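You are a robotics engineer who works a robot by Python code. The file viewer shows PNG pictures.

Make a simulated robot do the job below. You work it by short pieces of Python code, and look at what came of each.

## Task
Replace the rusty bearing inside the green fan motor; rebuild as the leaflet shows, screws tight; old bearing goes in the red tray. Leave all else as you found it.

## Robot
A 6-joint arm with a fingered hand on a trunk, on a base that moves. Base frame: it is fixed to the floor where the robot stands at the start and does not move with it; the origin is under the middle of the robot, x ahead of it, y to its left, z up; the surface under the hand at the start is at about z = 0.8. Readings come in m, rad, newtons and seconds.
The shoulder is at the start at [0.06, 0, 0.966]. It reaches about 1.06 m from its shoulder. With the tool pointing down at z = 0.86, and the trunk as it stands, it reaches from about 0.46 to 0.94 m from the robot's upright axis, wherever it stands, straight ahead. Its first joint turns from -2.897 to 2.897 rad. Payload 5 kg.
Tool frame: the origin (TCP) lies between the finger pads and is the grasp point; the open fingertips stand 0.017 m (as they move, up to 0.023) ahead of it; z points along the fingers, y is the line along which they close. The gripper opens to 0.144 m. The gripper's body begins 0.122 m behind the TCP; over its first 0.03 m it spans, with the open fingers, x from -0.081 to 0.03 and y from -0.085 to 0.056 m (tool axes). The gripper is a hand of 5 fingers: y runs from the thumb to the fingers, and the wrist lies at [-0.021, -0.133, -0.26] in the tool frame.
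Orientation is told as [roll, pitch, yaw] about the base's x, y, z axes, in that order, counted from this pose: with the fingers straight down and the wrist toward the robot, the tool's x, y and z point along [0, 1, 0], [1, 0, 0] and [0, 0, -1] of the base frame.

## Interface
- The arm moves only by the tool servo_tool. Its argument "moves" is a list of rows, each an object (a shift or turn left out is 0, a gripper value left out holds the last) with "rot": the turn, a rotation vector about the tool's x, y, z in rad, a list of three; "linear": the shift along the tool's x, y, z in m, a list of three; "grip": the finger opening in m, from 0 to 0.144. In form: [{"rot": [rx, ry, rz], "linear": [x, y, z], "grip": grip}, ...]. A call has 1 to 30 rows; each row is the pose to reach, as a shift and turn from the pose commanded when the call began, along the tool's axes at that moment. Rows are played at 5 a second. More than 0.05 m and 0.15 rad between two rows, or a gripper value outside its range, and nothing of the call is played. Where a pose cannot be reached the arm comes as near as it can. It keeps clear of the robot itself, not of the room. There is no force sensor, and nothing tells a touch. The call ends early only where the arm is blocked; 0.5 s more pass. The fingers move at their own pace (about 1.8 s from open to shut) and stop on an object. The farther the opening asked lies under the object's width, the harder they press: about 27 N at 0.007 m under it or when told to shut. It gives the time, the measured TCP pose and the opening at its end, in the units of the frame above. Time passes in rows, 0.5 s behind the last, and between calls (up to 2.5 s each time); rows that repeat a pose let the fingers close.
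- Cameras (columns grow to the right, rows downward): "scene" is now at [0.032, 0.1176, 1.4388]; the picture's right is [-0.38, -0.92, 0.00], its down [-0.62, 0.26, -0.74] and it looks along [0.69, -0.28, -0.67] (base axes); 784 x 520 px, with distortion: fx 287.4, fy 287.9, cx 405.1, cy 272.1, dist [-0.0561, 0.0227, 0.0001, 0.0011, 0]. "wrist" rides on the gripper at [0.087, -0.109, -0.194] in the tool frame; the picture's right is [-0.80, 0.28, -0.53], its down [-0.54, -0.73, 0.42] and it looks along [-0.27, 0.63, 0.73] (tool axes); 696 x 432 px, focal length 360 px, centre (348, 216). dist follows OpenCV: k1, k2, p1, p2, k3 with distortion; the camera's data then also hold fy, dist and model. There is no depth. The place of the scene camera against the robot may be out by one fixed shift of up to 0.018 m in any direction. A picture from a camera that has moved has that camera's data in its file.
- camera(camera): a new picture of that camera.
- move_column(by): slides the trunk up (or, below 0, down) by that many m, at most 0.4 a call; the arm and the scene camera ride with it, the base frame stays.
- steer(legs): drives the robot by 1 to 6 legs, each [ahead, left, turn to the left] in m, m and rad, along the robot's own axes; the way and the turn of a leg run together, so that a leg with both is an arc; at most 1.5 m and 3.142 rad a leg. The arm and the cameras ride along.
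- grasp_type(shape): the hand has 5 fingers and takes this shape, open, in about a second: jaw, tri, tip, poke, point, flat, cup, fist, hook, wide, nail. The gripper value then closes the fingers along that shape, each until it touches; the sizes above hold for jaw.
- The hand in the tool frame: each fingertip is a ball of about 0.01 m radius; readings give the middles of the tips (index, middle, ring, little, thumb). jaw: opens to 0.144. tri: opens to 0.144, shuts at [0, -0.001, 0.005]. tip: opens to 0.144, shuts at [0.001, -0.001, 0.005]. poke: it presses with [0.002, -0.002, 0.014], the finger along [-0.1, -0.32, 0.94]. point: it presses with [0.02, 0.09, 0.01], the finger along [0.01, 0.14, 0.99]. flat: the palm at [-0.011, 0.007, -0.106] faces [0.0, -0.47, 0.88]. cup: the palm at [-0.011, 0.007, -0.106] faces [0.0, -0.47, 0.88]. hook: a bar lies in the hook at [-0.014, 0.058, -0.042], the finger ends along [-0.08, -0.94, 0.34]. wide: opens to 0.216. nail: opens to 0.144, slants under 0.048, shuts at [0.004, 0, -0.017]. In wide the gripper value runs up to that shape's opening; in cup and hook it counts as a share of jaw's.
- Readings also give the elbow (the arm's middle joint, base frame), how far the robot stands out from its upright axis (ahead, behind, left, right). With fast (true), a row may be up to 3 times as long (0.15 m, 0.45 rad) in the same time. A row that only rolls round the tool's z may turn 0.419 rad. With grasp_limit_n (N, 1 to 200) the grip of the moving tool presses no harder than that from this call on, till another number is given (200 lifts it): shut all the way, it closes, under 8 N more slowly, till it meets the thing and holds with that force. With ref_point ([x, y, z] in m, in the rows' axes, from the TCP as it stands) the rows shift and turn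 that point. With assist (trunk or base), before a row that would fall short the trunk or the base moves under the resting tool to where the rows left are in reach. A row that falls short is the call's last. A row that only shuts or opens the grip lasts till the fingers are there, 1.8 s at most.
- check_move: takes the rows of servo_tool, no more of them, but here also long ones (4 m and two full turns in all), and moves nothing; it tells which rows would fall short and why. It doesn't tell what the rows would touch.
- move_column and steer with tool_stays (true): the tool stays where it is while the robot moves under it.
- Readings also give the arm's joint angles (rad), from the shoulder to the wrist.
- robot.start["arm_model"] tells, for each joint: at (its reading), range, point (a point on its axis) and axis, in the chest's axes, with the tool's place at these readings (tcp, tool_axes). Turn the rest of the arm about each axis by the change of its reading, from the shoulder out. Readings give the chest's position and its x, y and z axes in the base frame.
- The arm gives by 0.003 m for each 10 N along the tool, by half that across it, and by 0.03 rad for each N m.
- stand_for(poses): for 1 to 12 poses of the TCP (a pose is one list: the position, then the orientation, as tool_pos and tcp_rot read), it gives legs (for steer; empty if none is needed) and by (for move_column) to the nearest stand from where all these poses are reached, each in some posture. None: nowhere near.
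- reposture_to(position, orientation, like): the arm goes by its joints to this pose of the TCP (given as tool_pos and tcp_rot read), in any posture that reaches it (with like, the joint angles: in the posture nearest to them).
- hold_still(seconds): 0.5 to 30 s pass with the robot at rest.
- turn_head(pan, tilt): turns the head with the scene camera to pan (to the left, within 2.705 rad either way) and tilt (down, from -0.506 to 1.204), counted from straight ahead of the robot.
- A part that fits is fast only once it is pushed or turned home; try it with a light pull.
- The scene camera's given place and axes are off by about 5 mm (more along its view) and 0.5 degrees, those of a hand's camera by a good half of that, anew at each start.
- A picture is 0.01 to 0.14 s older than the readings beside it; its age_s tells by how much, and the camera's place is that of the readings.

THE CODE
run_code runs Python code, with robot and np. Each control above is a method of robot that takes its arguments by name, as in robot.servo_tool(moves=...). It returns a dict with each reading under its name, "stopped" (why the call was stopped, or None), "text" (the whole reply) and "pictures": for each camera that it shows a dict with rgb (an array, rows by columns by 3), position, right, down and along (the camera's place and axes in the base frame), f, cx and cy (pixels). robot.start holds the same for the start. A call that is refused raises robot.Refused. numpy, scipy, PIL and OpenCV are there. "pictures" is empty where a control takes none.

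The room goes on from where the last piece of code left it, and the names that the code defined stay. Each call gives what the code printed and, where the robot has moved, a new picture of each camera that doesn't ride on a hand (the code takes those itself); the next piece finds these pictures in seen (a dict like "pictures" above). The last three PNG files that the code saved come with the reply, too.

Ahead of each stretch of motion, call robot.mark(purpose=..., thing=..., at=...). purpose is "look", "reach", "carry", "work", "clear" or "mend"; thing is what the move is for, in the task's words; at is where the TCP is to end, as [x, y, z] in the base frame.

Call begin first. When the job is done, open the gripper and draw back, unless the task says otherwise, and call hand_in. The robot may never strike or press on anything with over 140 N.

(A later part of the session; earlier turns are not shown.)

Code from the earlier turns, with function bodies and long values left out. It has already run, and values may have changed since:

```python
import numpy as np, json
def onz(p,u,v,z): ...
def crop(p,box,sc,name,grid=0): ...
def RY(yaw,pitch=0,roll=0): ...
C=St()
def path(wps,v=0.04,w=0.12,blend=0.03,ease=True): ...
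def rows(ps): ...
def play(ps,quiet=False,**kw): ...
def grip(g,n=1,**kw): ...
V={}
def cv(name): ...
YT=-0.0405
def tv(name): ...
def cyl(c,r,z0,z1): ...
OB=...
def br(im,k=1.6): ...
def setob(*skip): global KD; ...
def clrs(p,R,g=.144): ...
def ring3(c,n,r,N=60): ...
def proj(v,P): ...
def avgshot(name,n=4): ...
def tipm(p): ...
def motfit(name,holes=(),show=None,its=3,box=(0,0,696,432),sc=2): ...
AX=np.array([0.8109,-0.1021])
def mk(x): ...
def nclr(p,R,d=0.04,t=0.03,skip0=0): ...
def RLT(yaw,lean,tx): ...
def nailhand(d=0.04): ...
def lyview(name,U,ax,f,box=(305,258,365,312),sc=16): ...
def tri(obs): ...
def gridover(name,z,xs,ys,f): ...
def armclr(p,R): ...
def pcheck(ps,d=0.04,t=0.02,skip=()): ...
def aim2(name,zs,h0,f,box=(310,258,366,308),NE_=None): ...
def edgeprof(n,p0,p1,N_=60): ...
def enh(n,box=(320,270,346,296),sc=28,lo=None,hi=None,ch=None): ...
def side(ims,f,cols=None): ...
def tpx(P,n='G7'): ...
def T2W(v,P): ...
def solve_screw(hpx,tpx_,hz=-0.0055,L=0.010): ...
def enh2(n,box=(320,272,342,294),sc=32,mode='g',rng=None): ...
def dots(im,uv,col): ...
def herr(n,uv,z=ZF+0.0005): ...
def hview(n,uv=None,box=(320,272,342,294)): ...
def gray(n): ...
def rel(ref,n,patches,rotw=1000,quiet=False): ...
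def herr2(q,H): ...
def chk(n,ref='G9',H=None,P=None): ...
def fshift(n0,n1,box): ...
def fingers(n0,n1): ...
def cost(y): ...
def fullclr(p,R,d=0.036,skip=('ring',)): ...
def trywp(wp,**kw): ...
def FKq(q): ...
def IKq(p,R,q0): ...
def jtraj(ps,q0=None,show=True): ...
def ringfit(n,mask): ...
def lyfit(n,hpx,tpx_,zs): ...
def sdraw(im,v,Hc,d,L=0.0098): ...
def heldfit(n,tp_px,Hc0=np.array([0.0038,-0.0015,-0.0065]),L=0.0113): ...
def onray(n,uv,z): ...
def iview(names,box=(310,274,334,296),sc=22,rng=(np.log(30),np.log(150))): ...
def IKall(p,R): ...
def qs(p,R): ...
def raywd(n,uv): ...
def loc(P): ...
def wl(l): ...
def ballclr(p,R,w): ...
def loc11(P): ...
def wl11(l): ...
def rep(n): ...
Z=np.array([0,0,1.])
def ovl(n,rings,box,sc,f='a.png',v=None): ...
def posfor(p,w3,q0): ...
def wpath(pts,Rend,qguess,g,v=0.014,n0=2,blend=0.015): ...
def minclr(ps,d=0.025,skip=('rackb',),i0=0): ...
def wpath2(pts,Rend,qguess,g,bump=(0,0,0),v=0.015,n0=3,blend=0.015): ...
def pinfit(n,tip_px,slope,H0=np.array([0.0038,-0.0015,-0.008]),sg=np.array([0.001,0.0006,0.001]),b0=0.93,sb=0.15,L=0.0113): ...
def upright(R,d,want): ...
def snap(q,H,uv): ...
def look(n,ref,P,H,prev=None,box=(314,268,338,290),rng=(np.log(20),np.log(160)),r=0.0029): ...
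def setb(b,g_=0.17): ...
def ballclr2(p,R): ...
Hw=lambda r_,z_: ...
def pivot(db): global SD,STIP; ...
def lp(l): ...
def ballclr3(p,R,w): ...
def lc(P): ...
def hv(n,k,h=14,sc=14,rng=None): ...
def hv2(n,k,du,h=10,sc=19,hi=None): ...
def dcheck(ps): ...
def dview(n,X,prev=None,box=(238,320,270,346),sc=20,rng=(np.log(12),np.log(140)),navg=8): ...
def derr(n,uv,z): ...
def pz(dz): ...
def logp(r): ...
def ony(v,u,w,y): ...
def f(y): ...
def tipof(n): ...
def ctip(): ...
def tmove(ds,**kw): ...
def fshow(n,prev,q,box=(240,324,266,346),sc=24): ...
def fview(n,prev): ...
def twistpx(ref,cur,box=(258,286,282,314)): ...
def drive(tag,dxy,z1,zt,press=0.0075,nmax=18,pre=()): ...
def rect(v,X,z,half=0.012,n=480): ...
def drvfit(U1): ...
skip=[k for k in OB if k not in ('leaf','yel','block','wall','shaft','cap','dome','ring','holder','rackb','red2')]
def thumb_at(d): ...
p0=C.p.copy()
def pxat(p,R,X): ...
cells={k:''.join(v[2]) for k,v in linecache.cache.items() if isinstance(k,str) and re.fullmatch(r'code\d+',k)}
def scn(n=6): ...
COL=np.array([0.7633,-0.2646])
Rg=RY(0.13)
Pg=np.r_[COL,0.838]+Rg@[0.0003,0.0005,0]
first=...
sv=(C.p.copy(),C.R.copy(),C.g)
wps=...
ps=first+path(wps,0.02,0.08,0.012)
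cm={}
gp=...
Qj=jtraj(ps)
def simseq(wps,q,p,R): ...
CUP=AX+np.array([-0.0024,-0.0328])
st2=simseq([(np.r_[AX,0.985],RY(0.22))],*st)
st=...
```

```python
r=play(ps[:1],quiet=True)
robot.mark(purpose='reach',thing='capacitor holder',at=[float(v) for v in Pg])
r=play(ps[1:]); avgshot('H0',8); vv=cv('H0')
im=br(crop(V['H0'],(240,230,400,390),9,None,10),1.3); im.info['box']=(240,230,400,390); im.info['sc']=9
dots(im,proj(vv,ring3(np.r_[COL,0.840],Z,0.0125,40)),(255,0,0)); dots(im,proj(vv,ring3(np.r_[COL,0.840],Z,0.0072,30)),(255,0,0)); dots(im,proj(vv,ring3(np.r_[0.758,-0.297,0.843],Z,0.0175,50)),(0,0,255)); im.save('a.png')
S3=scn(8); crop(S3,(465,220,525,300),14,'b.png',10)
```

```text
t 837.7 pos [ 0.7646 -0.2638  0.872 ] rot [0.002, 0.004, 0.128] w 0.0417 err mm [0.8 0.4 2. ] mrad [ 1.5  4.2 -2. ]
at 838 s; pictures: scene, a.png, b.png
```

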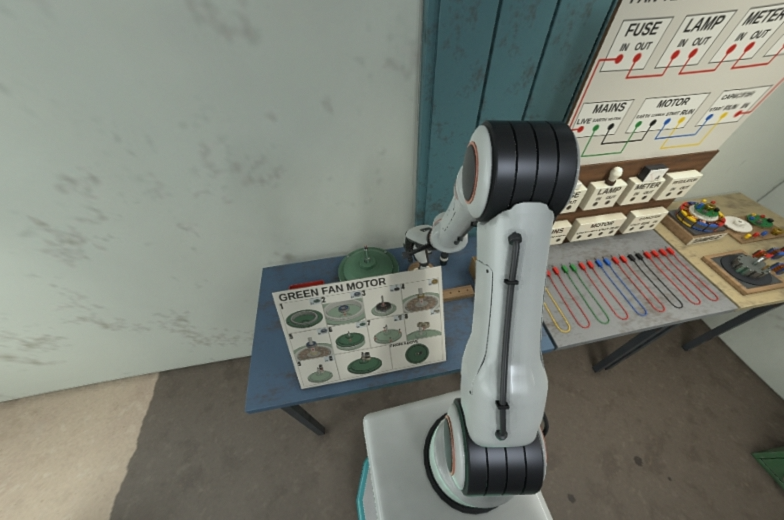

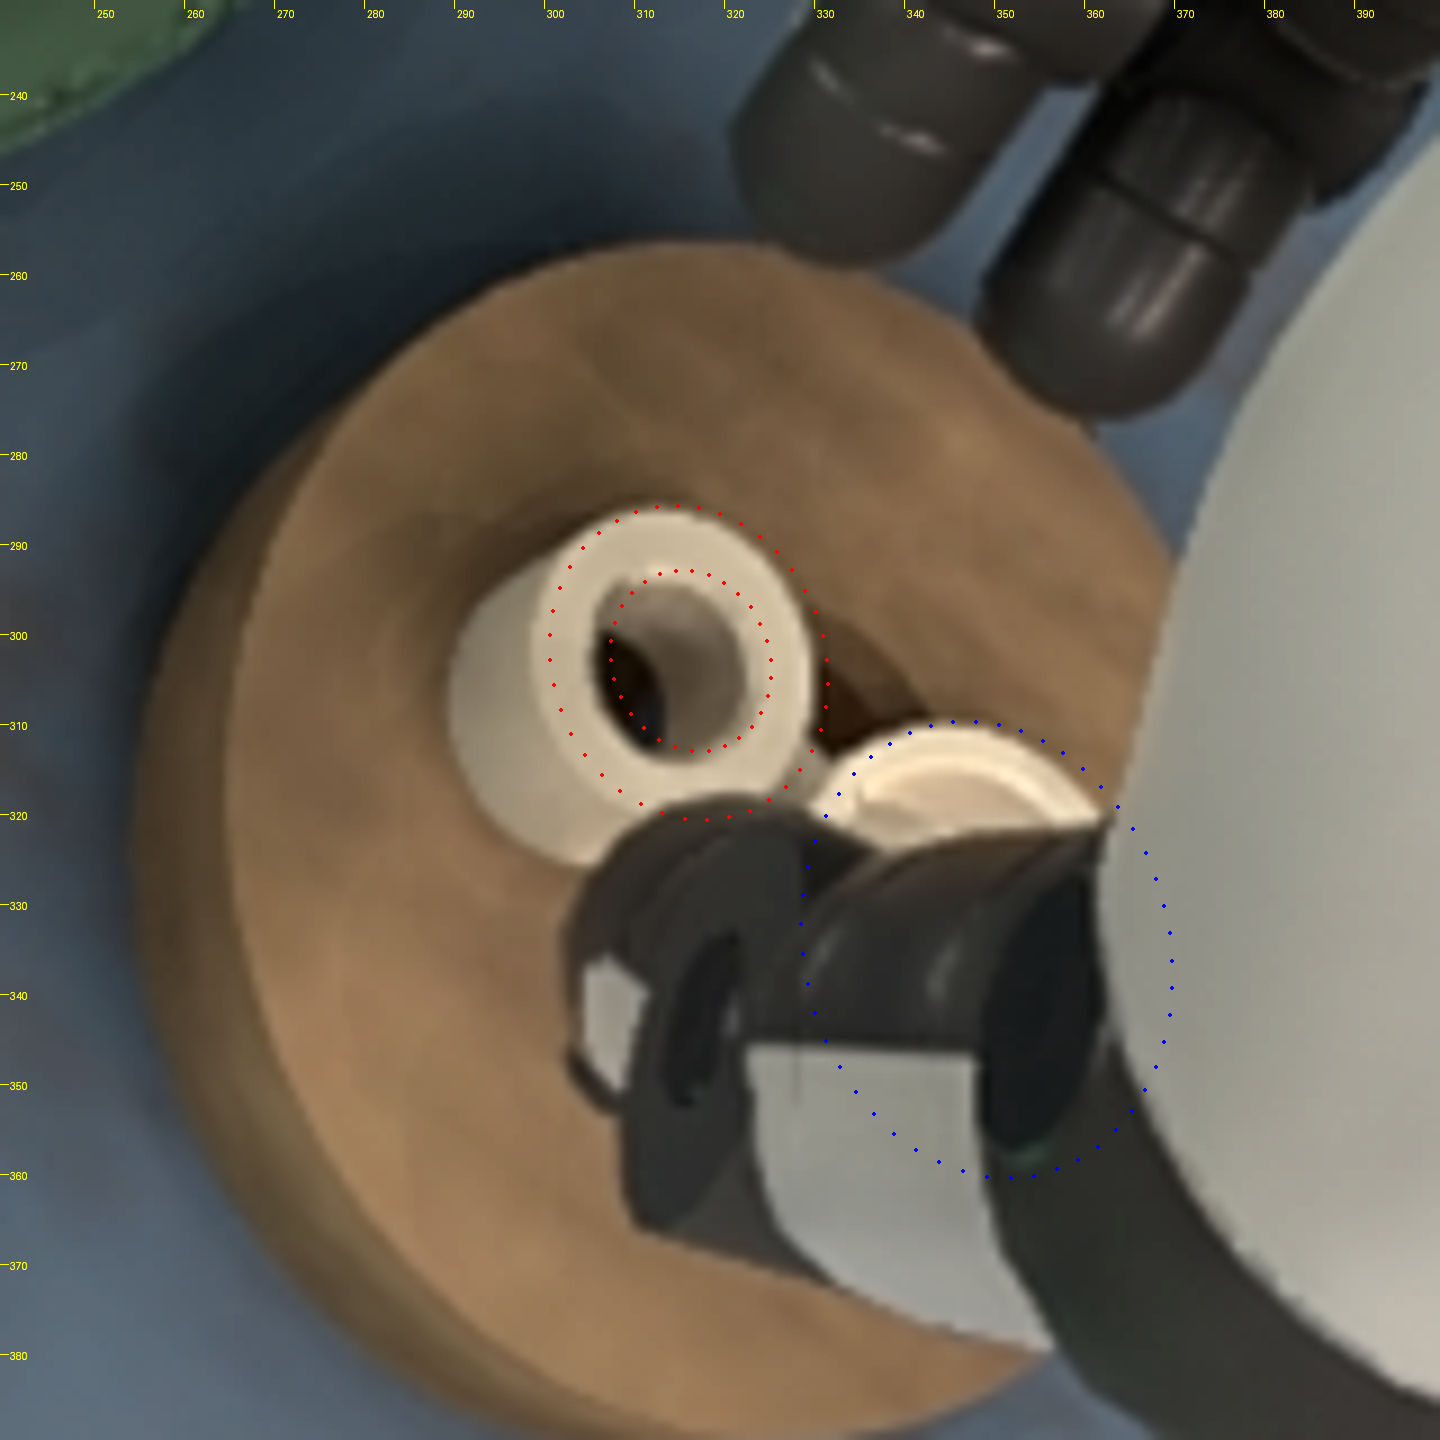

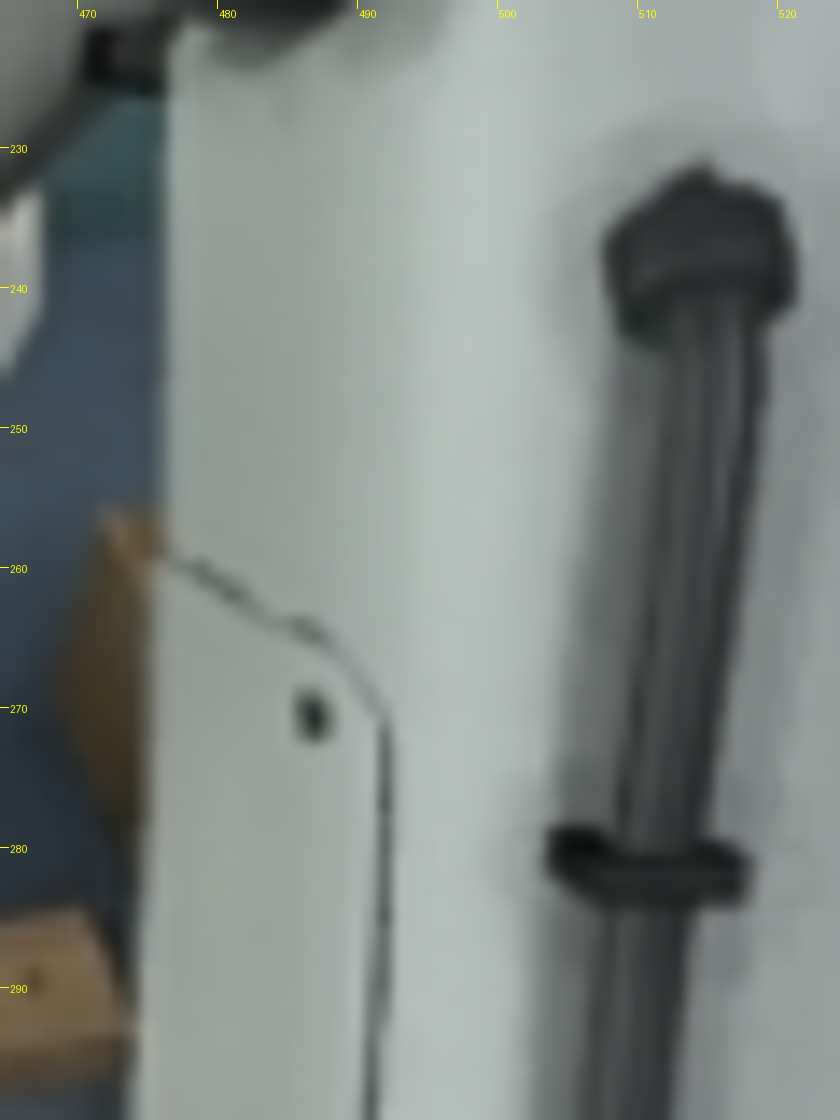

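```python
Xc=onz(vv,314.0,303.9,0.839); print(Xc, 'tool', vv['tp'])
d=np.r_[(Xc[:2]-vv['tp'][:2]),0]+Rg@[0.0003,0.0005,0]; print(d)
Pg=np.r_[C.p[:2]+d[:2],0.8372]
r=play(path([(Pg+[0,0,0.015],Rg,0.042),(Pg,Rg,0.042)],0.011,0.1,0.004)); avgshot('H1',4)
side([br(crop(V[n],(290,245,385,345),9,None,10),1.3) for n in ('h1','H1')],'a.png',2)
```

```text
[ 0.762  -0.2637  0.839 ] tool [ 0.7646 -0.2642  0.8718]
[-0.0021  0.0008  0.    ]
t 838.9 pos [ 0.7635 -0.2639  0.8392] rot [0.002, 0.004, 0.128] w 0.0417 err mm [ 1.8 -0.5  2. ] mrad [ 1.5  4.2 -2. ]
at 839 s; pictures: scene, a.png
```

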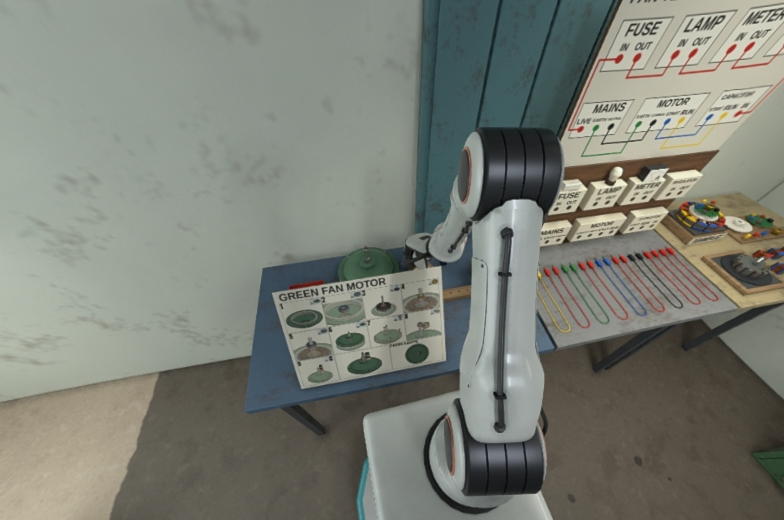

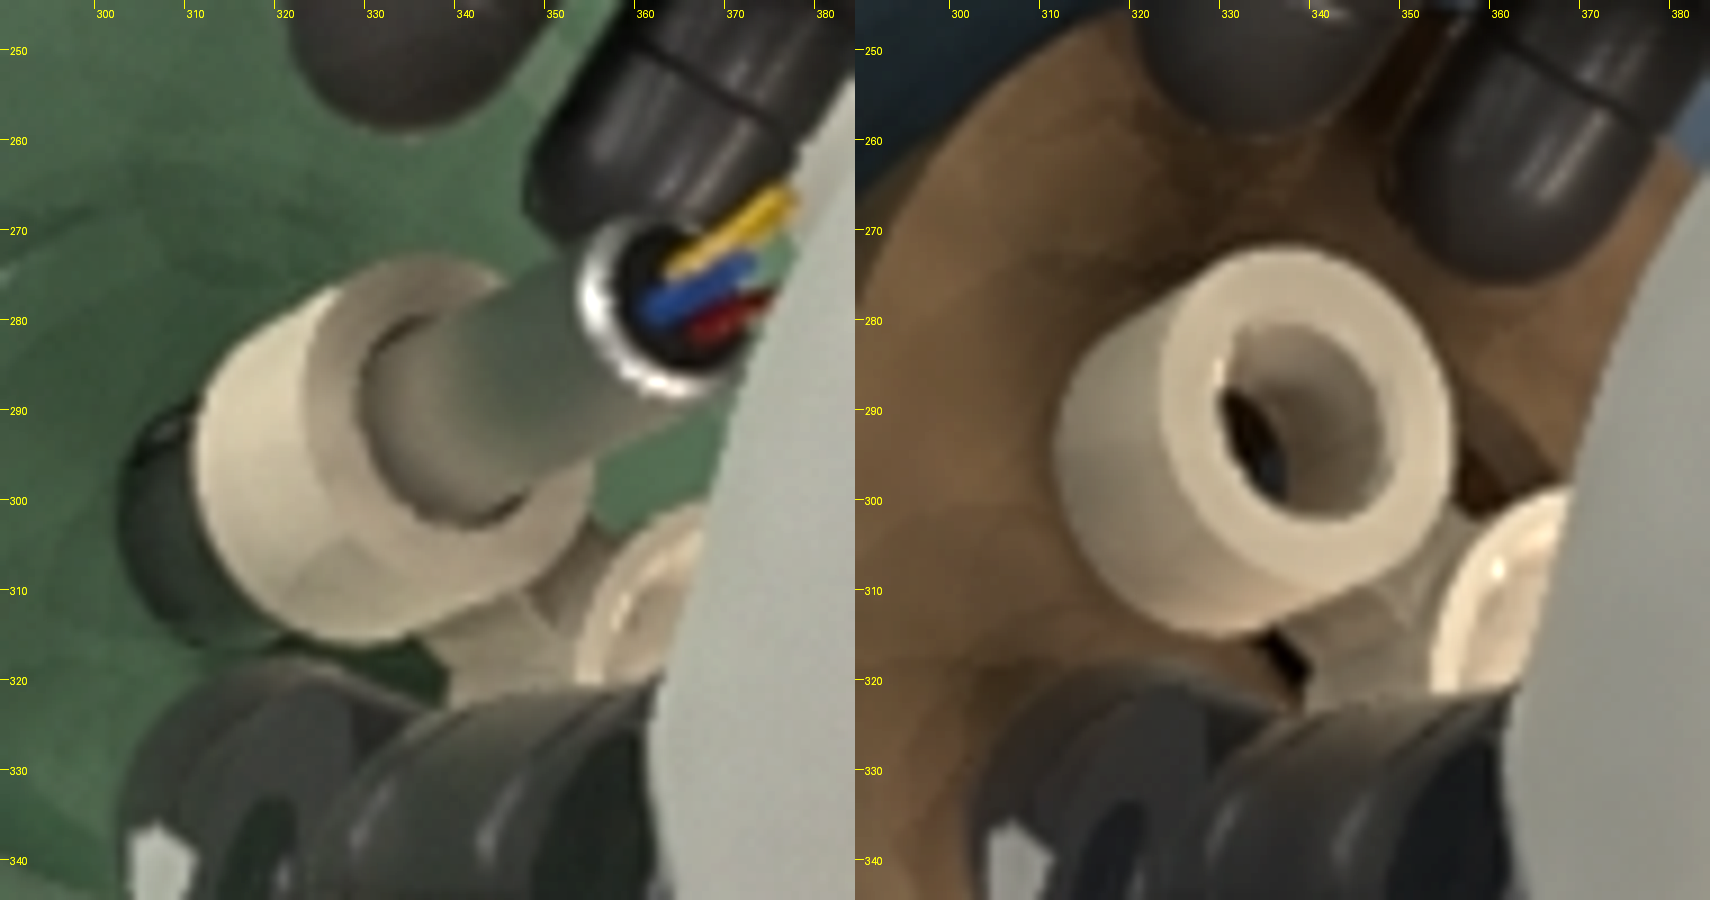

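```python
r=grip(0.0,grasp_limit_n=15); print(r['fingertips'])
Rh=RY(0.22); Ph=np.r_[AX,0.915]+Rh@[0.0003,0.0005,0]
robot.mark(purpose='carry',thing='capacitor holder onto the shaft',at=[float(v) for v in Ph])
r=play([(Pg+[0,0,z],Rg,0.0) for z in (0.004,0.012,0.022)]); avgshot('H2',4)
side([br(crop(V[n],(290,245,385,345),9,None,10),1.3) for n in ('h4','H2')],'a.png',2)
```

```text
t 840.0 pos [ 0.7618 -0.2634  0.8405] rot [0.002, 0.006, 0.128] w 0.01 err mm [0.1 0.  3.3] mrad [ 1.2  6.2 -2. ] 
[[0.0134, 0.0142, 0.0074], [-0.012, 0.017, 0.0058], [-0.0356, -0.0101, -0.0785], [-0.0518, -0.0108, -0.0884], [0.0004, -0.0221, 0.0049]]
t 841.1 pos [ 0.7635 -0.2644  0.8615] rot [0.002, 0.003, 0.126] w 0.0121 err mm [ 1.8 -1.   2.3] mrad [ 1.6  3.2 -4. ]
at 841 s; pictures: scene, a.png
```

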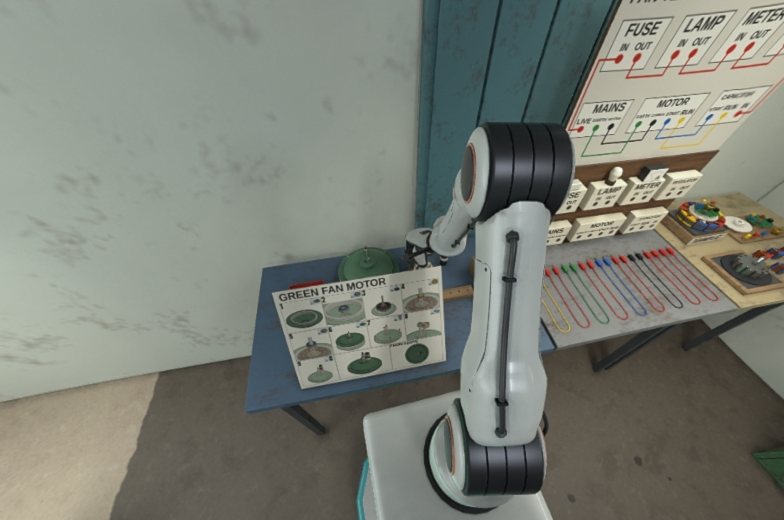

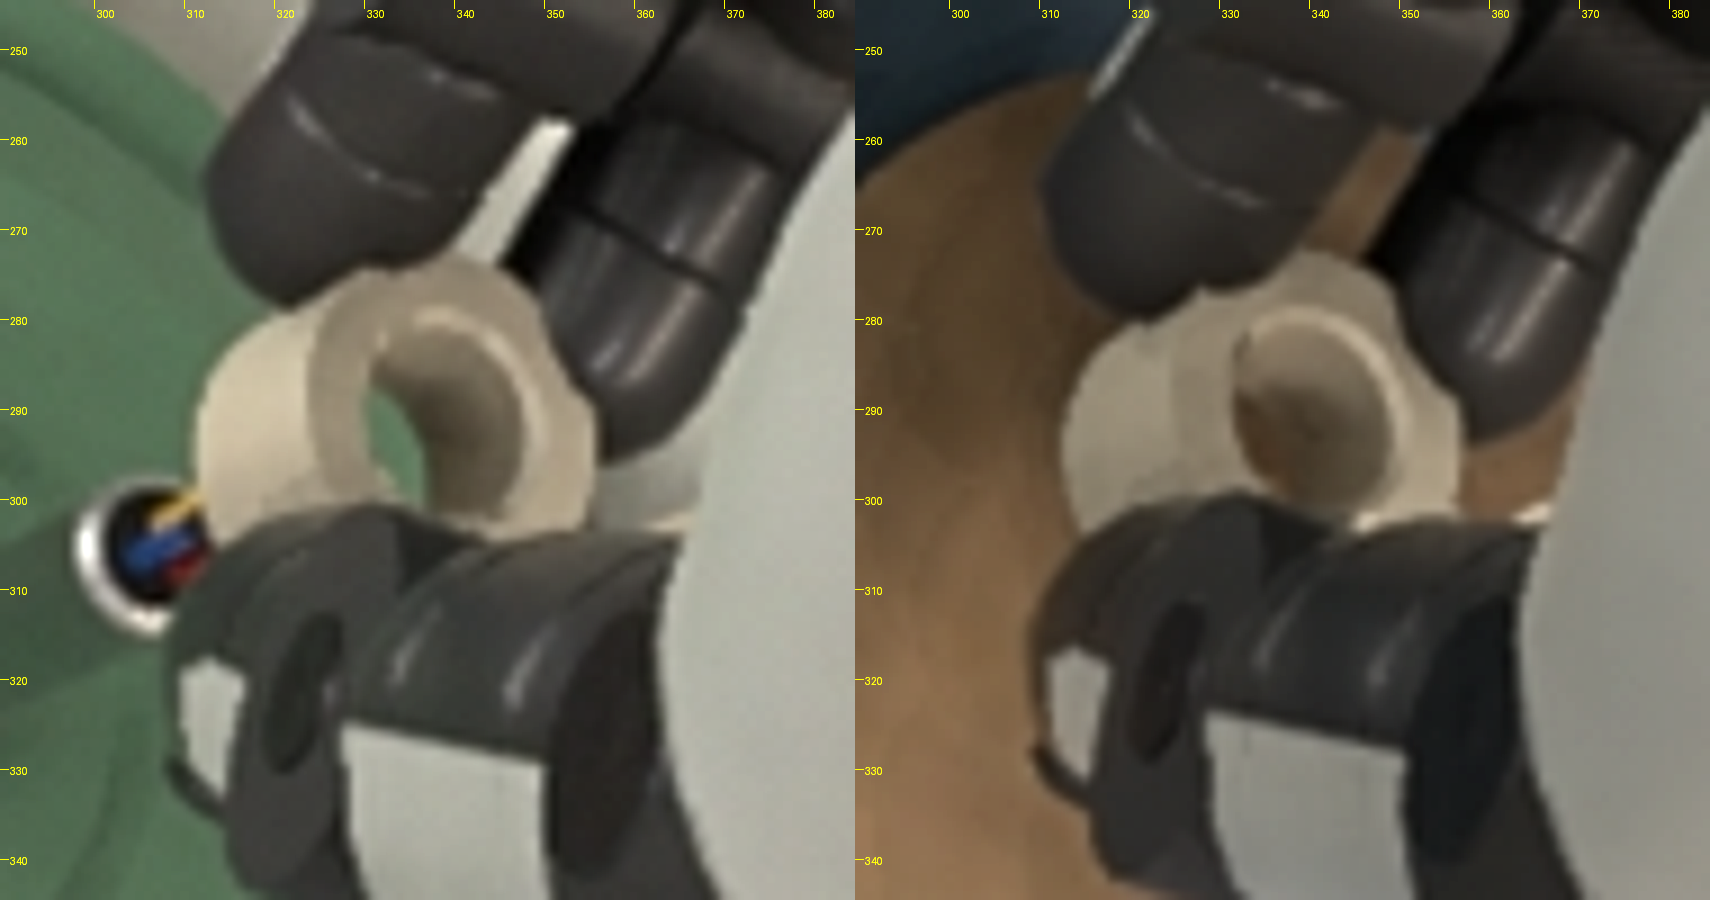

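```python
wps=[(C.p+[0.004,0.006,0.05],Rg,0.0),([0.795,-0.165,0.992],RY(0.2),0.0),(Ph+[0,-0.006,0.076],Rh,0.0),(Ph+[0,0,0.069],Rh,0.0)]
ps=path(wps,0.018,0.08,0.012); cm={}
for p,R,g_ in ps:
    for k,v in clrs(p,R,0.02).items(): cm[k]=round(min(cm.get(k,9),v),3)
print(len(ps),{k:v for k,v in cm.items() if v<0.04}); jtraj(ps)
assert cm['leaf']>0.012 and cm['shaft']>0.008
r=play(ps); avgshot('H3',8); x=motfit('H3'); vv=cv('H3')
side([br(crop(V[n],(250,255,370,345),7.5,None,10),1.3) for n in ('h4','H3')],'a.png',2)
S4=scn(8); crop(S4,(465,220,525,300),14,'b.png',10)
```

```text
15 {'leaf': 0.024, 'shaft': 0.021, 'ring': 0.031, 'holder': 0.015}
end [-0.1   0.39  0.    1.9   0.28  0.26 -0.5 ] min|q5| 0.23 max step [0.03 0.04 0.   0.02 0.17 0.02 0.19] q4 range 0.28 1.84 q6 range -2.26 -0.5
t 845.3 pos [ 0.8134 -0.1023  0.9859] rot [0.001, 0.002, 0.22] w 0.0121 err mm [ 2.1 -0.6  1.9] mrad [ 0.5  2.2 -0. ] 
H3 motor [ 0.8107 -0.101   0.8816 -0.8312] rms 0.38 [104, 85, 51] hole res []
at 845 s; pictures: scene, a.png, b.png
```

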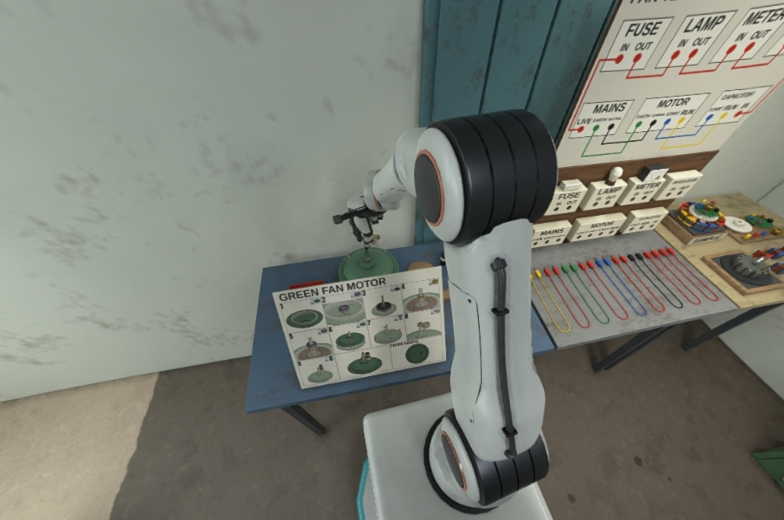

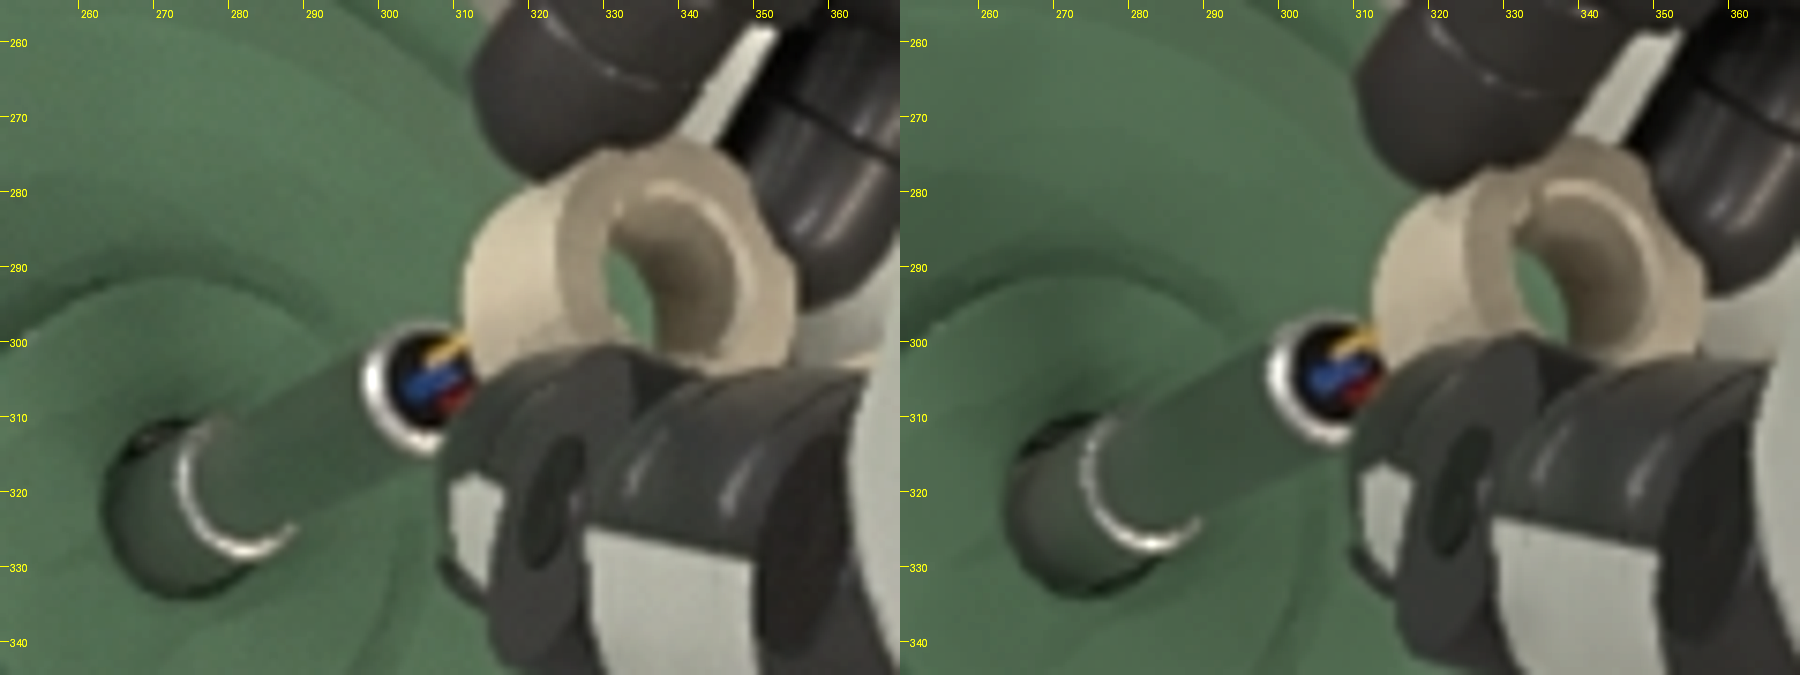

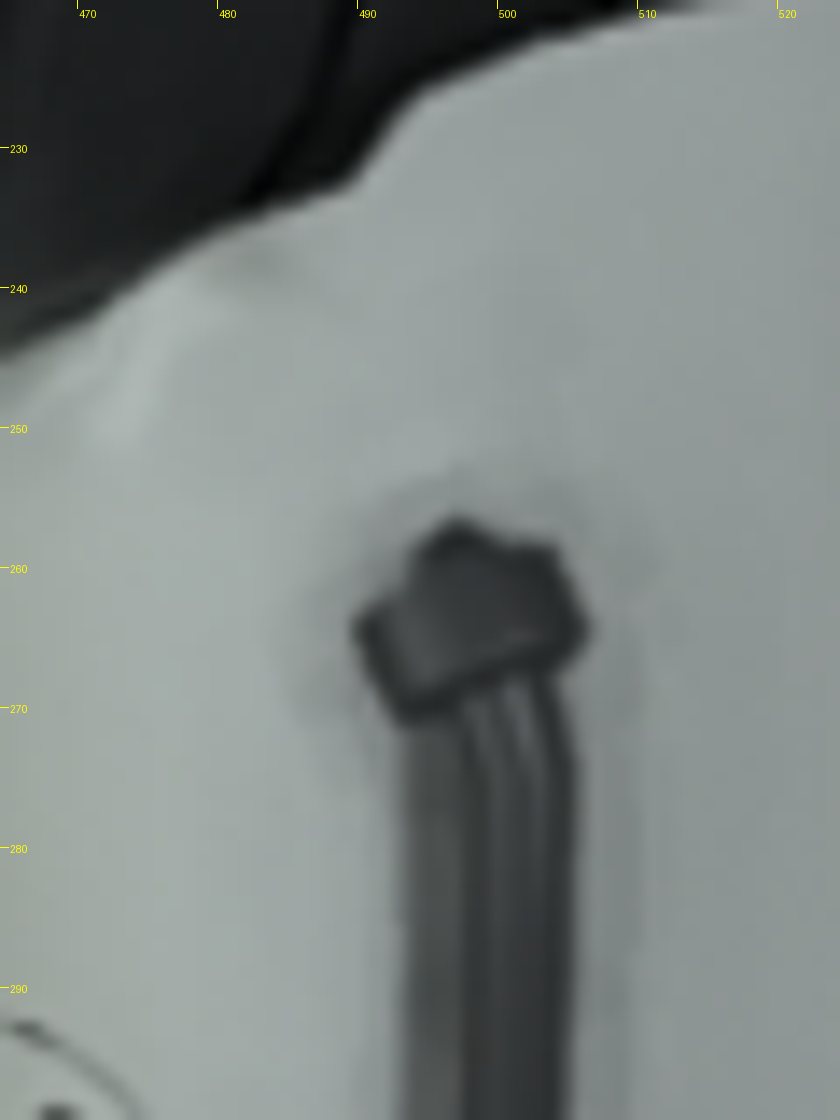

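```python
for n,sp,cp_,zt_ in (('h4',(306.3,306.0),(339.3,291.3),-0.001),('H3',(307.2,304.8),(340.5,290.6),-0.0003)):
    v=cv(n); S_=onz(v,*sp,0.9428); c_t=onz(tv(n),*cp_,zt_); c_w=v['tp']+v['tR']@(c_t+[0,0,0.018]); print(n,'shaft',S_.round(4),'collar bottom',c_w.round(4),'tool',c_t.round(4),'d mm',((S_-c_w)*1000).round(1))
v=cv('h1'); print('h1 shaft top',onz(v,364.0,278.3,0.9428).round(4),'collar',onz(v,339.5,291.3,0.917).round(4),v['tp'].round(4))
```

```text
h4 shaft [ 0.8008 -0.0961  0.9428] collar bottom [ 0.8002 -0.0974  0.9708] tool [ 0.0001 -0.002  -0.001 ] d mm [  0.6   1.3 -28. ]
H3 shaft [ 0.8115 -0.1014  0.9428] collar bottom [ 0.8121 -0.1038  0.9683] tool [-0.0009 -0.0007 -0.0003] d mm [ -0.6   2.5 -25.5]
h1 shaft top [ 0.8015 -0.0965  0.9428] collar [ 0.7996 -0.0958  0.917 ] [ 0.8015 -0.0953  0.916 ]
at 845 s; pictures: none, as the robot has not moved
```

```python
p0=C.p.copy(); r=play([(p0+np.array(d)/1000,C.R,0.0) for d in [(-1.4,2.2,-4),(-1.4,2.2,-9)]]); avgshot('H4',8)
PH=[(255,300,0.880,12),(262,345,0.880,10),(225,300,0.865,14),(245,232,0.841,9),(150,270,0.8395,14),(215,240,0.8395,12),(275,322,0.882,10)]
q=rel('H3','H4',PH); S3_=onz(cv('H3'),307.2,304.8,0.9428); c_t=onz(tv('H4'),340.5,290.6,-0.0003); c_w=q['tp']+q['tR']@(c_t+[0,0,0.018]); print('d mm',((S3_-c_w)*1000).round(1),proj(q,S3_))
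side([br(crop(V[n],(270,262,370,335),9,None,10),1.3) for n in ('H3','H4')],'a.png',2)
```

```text
t 846.2 pos [ 0.8106 -0.0992  0.9769] rot [0.001, 0.002, 0.22] w 0.0122 err mm [0.7 0.3 1.9] mrad [ 0.5  2.2 -0. ] 
H4 corr mm [ 0.73 -0.89 -0.38] mrad [ 0.4 -0.8 -0.3] patch res [0.23, 0.14, 0.36, 0.13, 0.19, 0.14, 0.22]
d mm [  1.1   0.3 -16.1] [[316.4861 301.8192]]
at 846 s; pictures: scene, a.png
```

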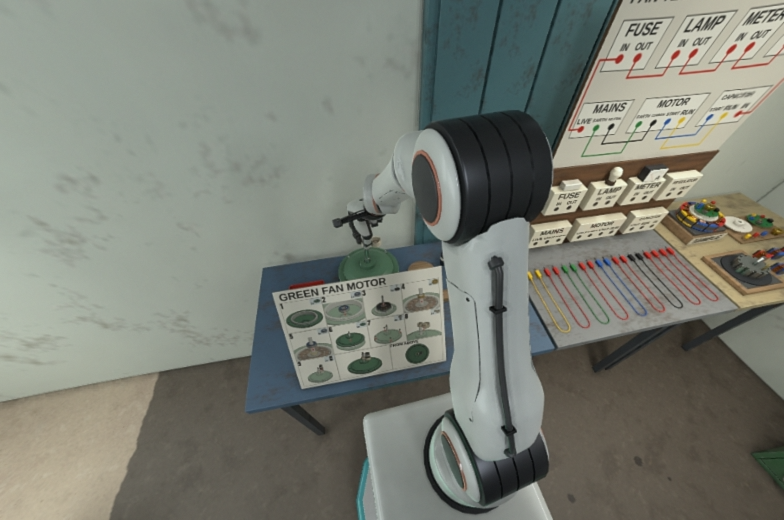

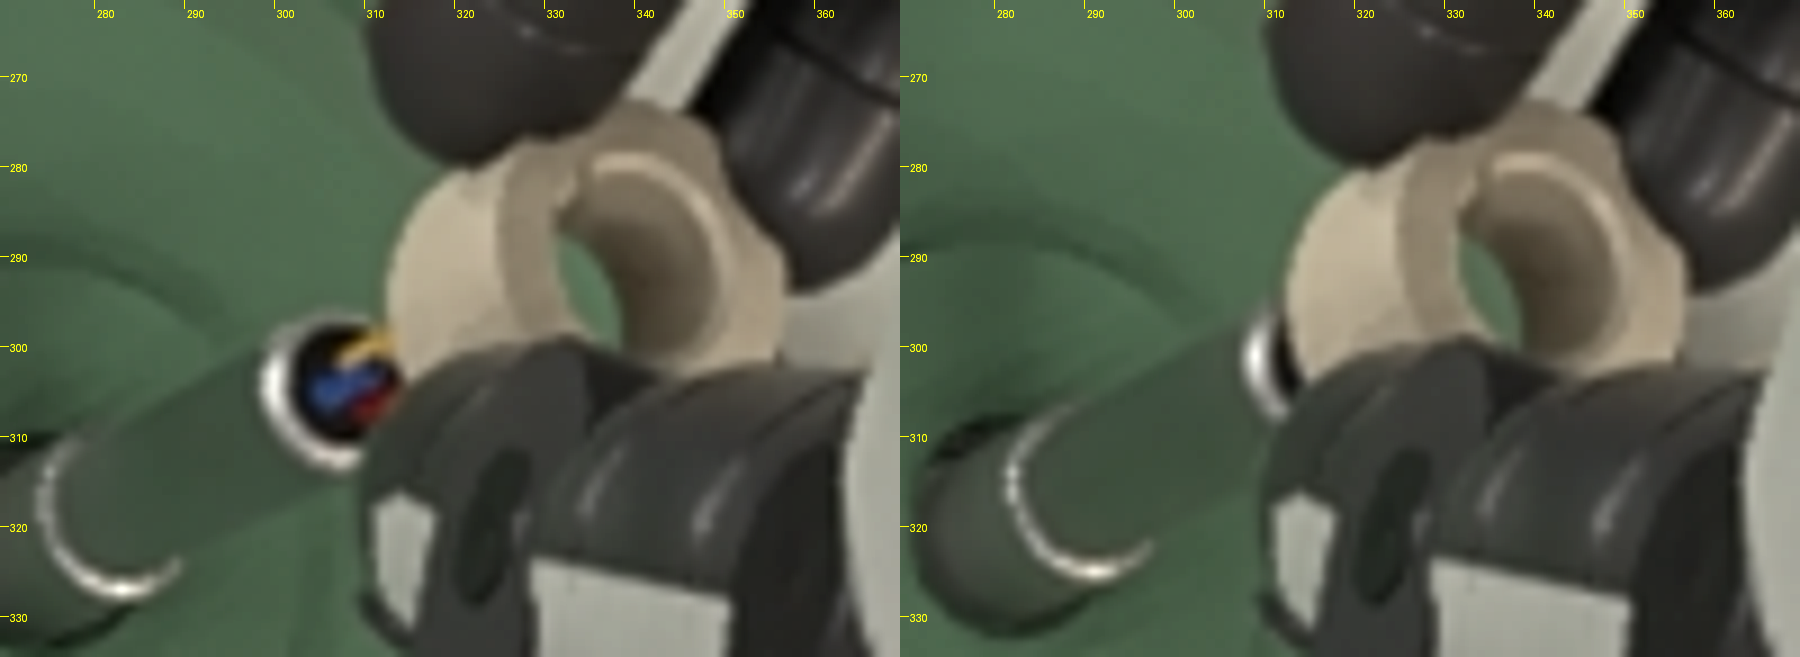

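```python
p0=C.p.copy(); r=play([(p0+np.array([0,0,-z])/1000,C.R,0.0) for z in (4,9,13,16,18.5,21)]); avgshot('H5',6)
q=rel('H3','H5',PH); c_w=q['tp']+q['tR']@(c_t+[0,0,0.018]); print('d mm',((S3_-c_w)*1000).round(1),proj(q,S3_))
side([br(crop(V[n],(280,262,380,335),9,None,10),1.3) for n in ('H4','H5')],'a.png',2)
```

```text
t 847.8 pos [ 0.8107 -0.0989  0.9546] rot [0.001, 0.002, 0.22] w 0.0123 err mm [0.8 0.6 0.6] mrad [ 0.5  2.2 -0. ] 
H5 corr mm [ 0.27 -0.75 -1.36] mrad [ 3.  -1.7 -2. ] patch res [0.34, 0.21, 0.4, 0.2, 0.22, 0.22, 0.45]
d mm [1.6 0.2 7.4] [[333.218  292.9033]]
at 848 s; pictures: scene, a.png
```

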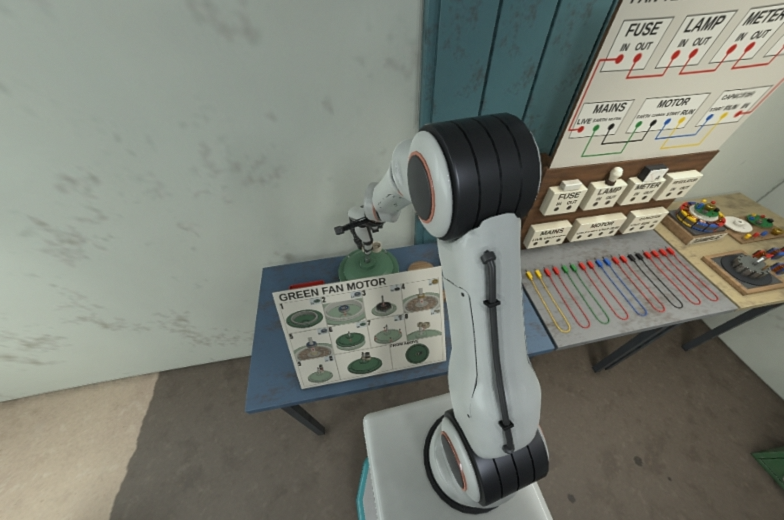

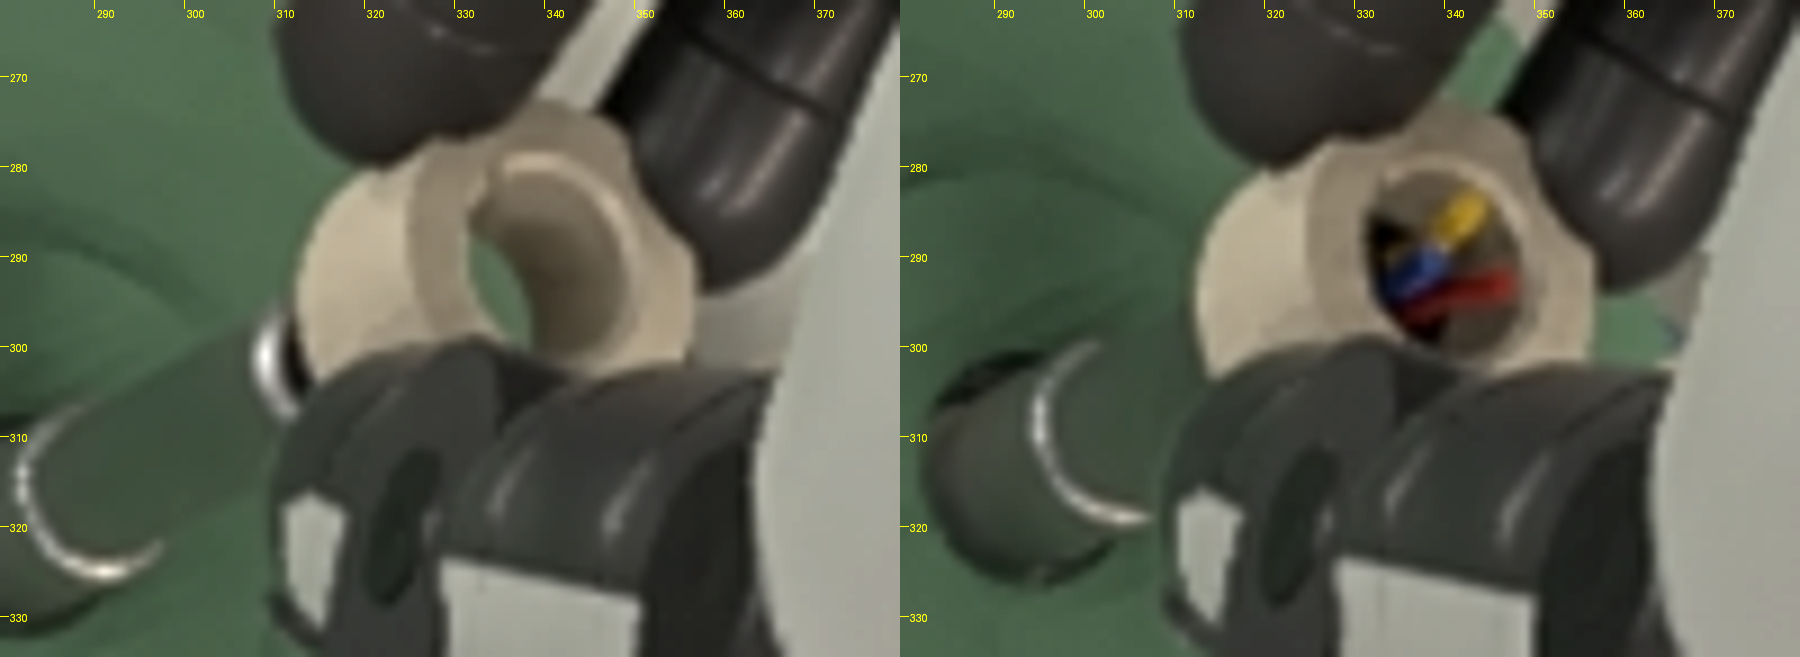

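```python
p0=C.p.copy(); r=play([(np.r_[p0[:2],z],C.R,0.0) for z in (0.948,0.940,0.932,0.925,0.920,0.916,0.9128)]); avgshot('H6',6)
side([br(crop(V[n],(270,240,385,350),8,None,10),1.3) for n in ('h2','H6')],'a.png',2)
```

```text
t 849.7 pos [ 0.8117 -0.0986  0.9176] rot [0.001, 0.001, 0.22] w 0.0128 err mm [1.8 0.9 4.8] mrad [ 0.8  1.2 -0. ]
at 850 s; pictures: scene, a.png
```

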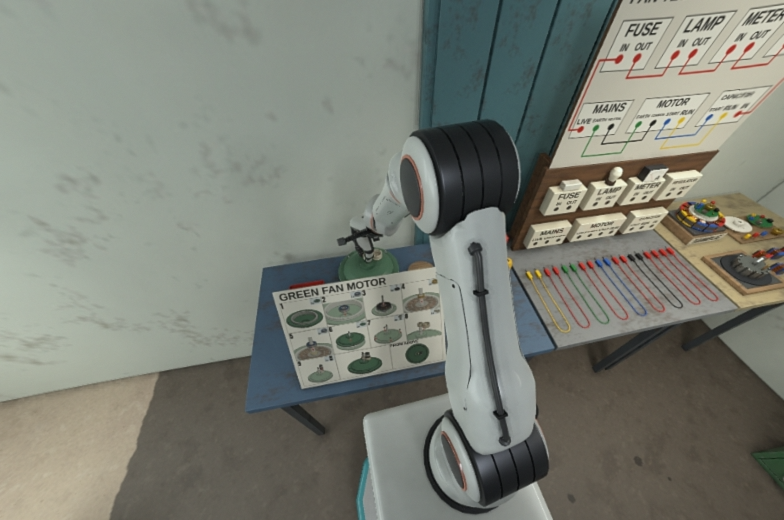

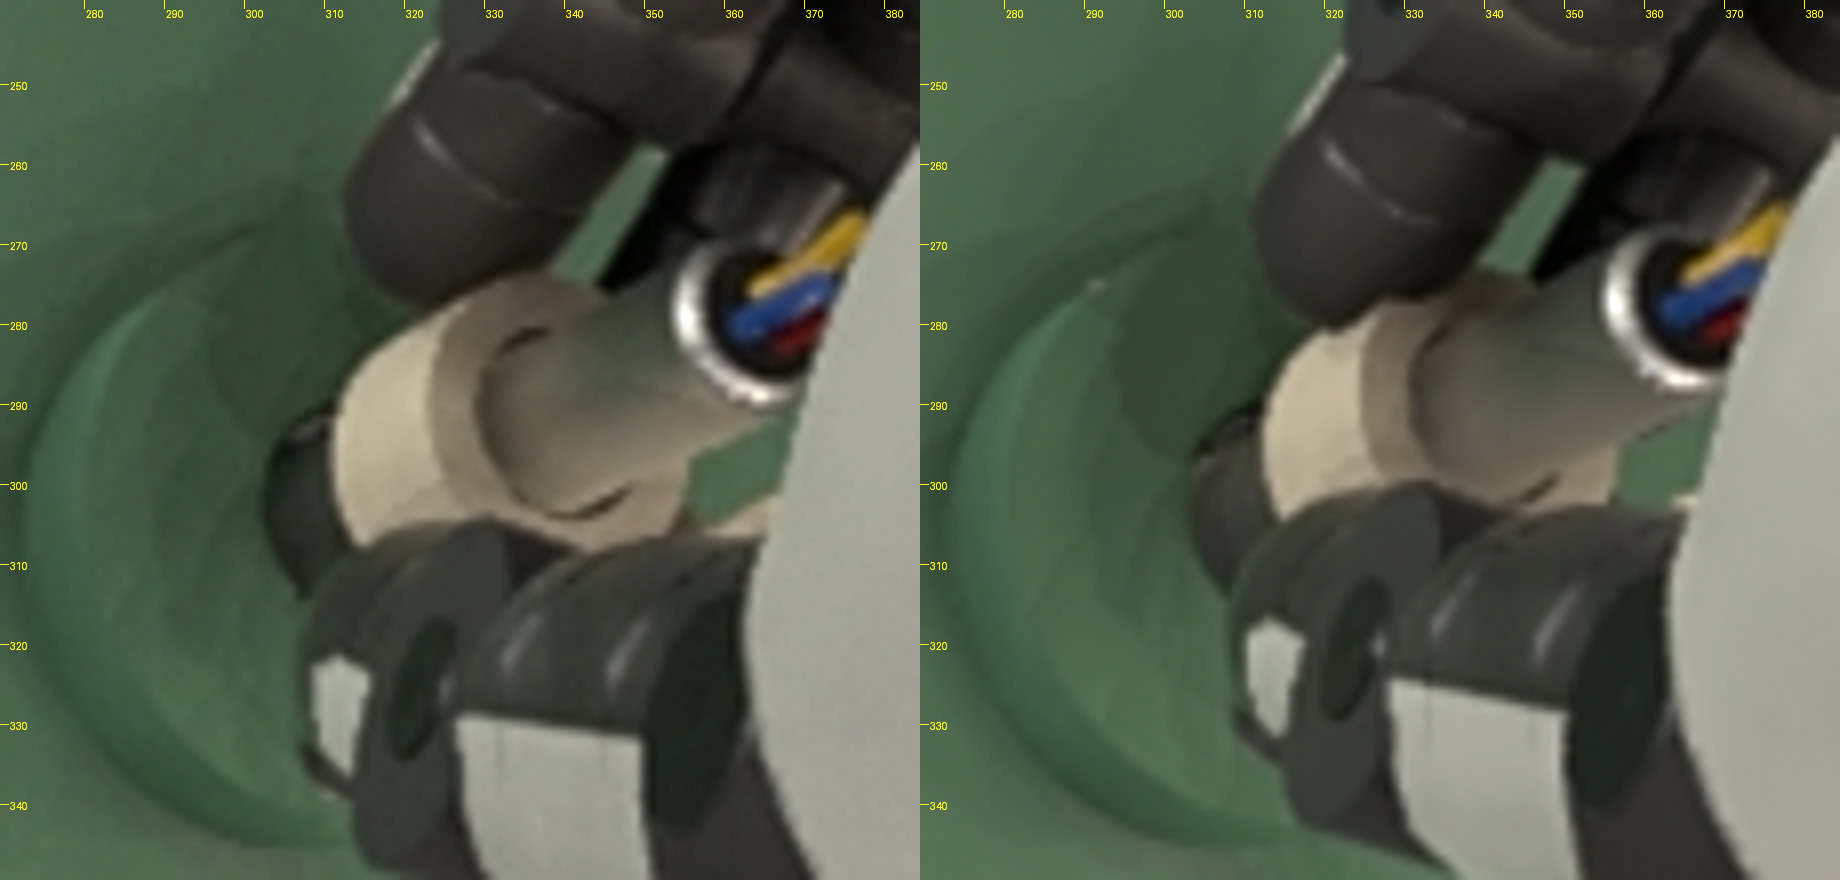

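```python
robot.mark(purpose='clear',thing='capacitor holder',at=[float(C.p[0]),float(C.p[1]),0.985])
p0=np.r_[C.p[0]+0.0005,C.p[1],0.915]
r=play([(p0,C.R,0.0),(p0,C.R,0.044),(p0+[0,0,0.008],C.R,0.044),(p0+[0,0,0.028],C.R,0.044),(p0+[0,0,0.05],C.R,0.044),(p0+[0,0,0.068],C.R,0.05)]); avgshot('H7',6)
OB['holder']=np.vstack([cyl(AX,.0125,.899,.917),cyl(CUP,.0175,.899,.921)]); setob(*skip)
CAPP=onz(cv('B2'),177.5,183.0,0.850); print(CAPP)
Rc_=RY(-0.05); Pc=np.r_[0.8035,-0.3805,0.8385]+Rc_@[0.0005,-0.0015,0]
wps=[(C.p+[0,-0.03,0.006],C.R,0.05),([0.806,-0.25,0.975],RY(0.1),0.05),(Pc+[0,0.01,0.08],Rc_,0.05),(Pc+[0,0,0.036],Rc_,0.05)]
ps=path(wps,0.025,0.08,0.015); cm={}
for p,R,g_ in ps:
    for k,v in clrs(p,R,0.05).items(): cm[k]=round(min(cm.get(k,9),v),3)
print(len(ps),{k:v for k,v in cm.items() if v<0.05}); jtraj(ps); print({k:round(v,3) for k,v in clrs(Pc,Rc_,0.05).items() if v<0.06})
side([br(crop(V[n],(230,250,385,370),6,None,10),1.3) for n in ('h0','H7')],'a.png',2)
```

```text
t 852.3 pos [ 0.8112 -0.0989  0.9863] rot [0.001, 0.001, 0.22] w 0.0492 err mm [0.8 0.6 3.3] mrad [ 0.8  1.2 -0. ] 
[ 0.8031 -0.3806  0.85  ]
15 {'shaft': 0.03, 'cap': 0.019, 'red2': 0.044}
end [ 0.38  0.63  0.    1.86  1.34  0.23 -1.72] min|q5| 0.23 max step [0.04 0.05 0.   0.01 0.18 0.02 0.19] q4 range 0.26 1.34 q6 range -1.72 -0.48
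{'block': 0.05, 'cap': 0.01, 'ring': 0.035, 'red2': 0.039}
at 852 s; pictures: scene, a.png
```

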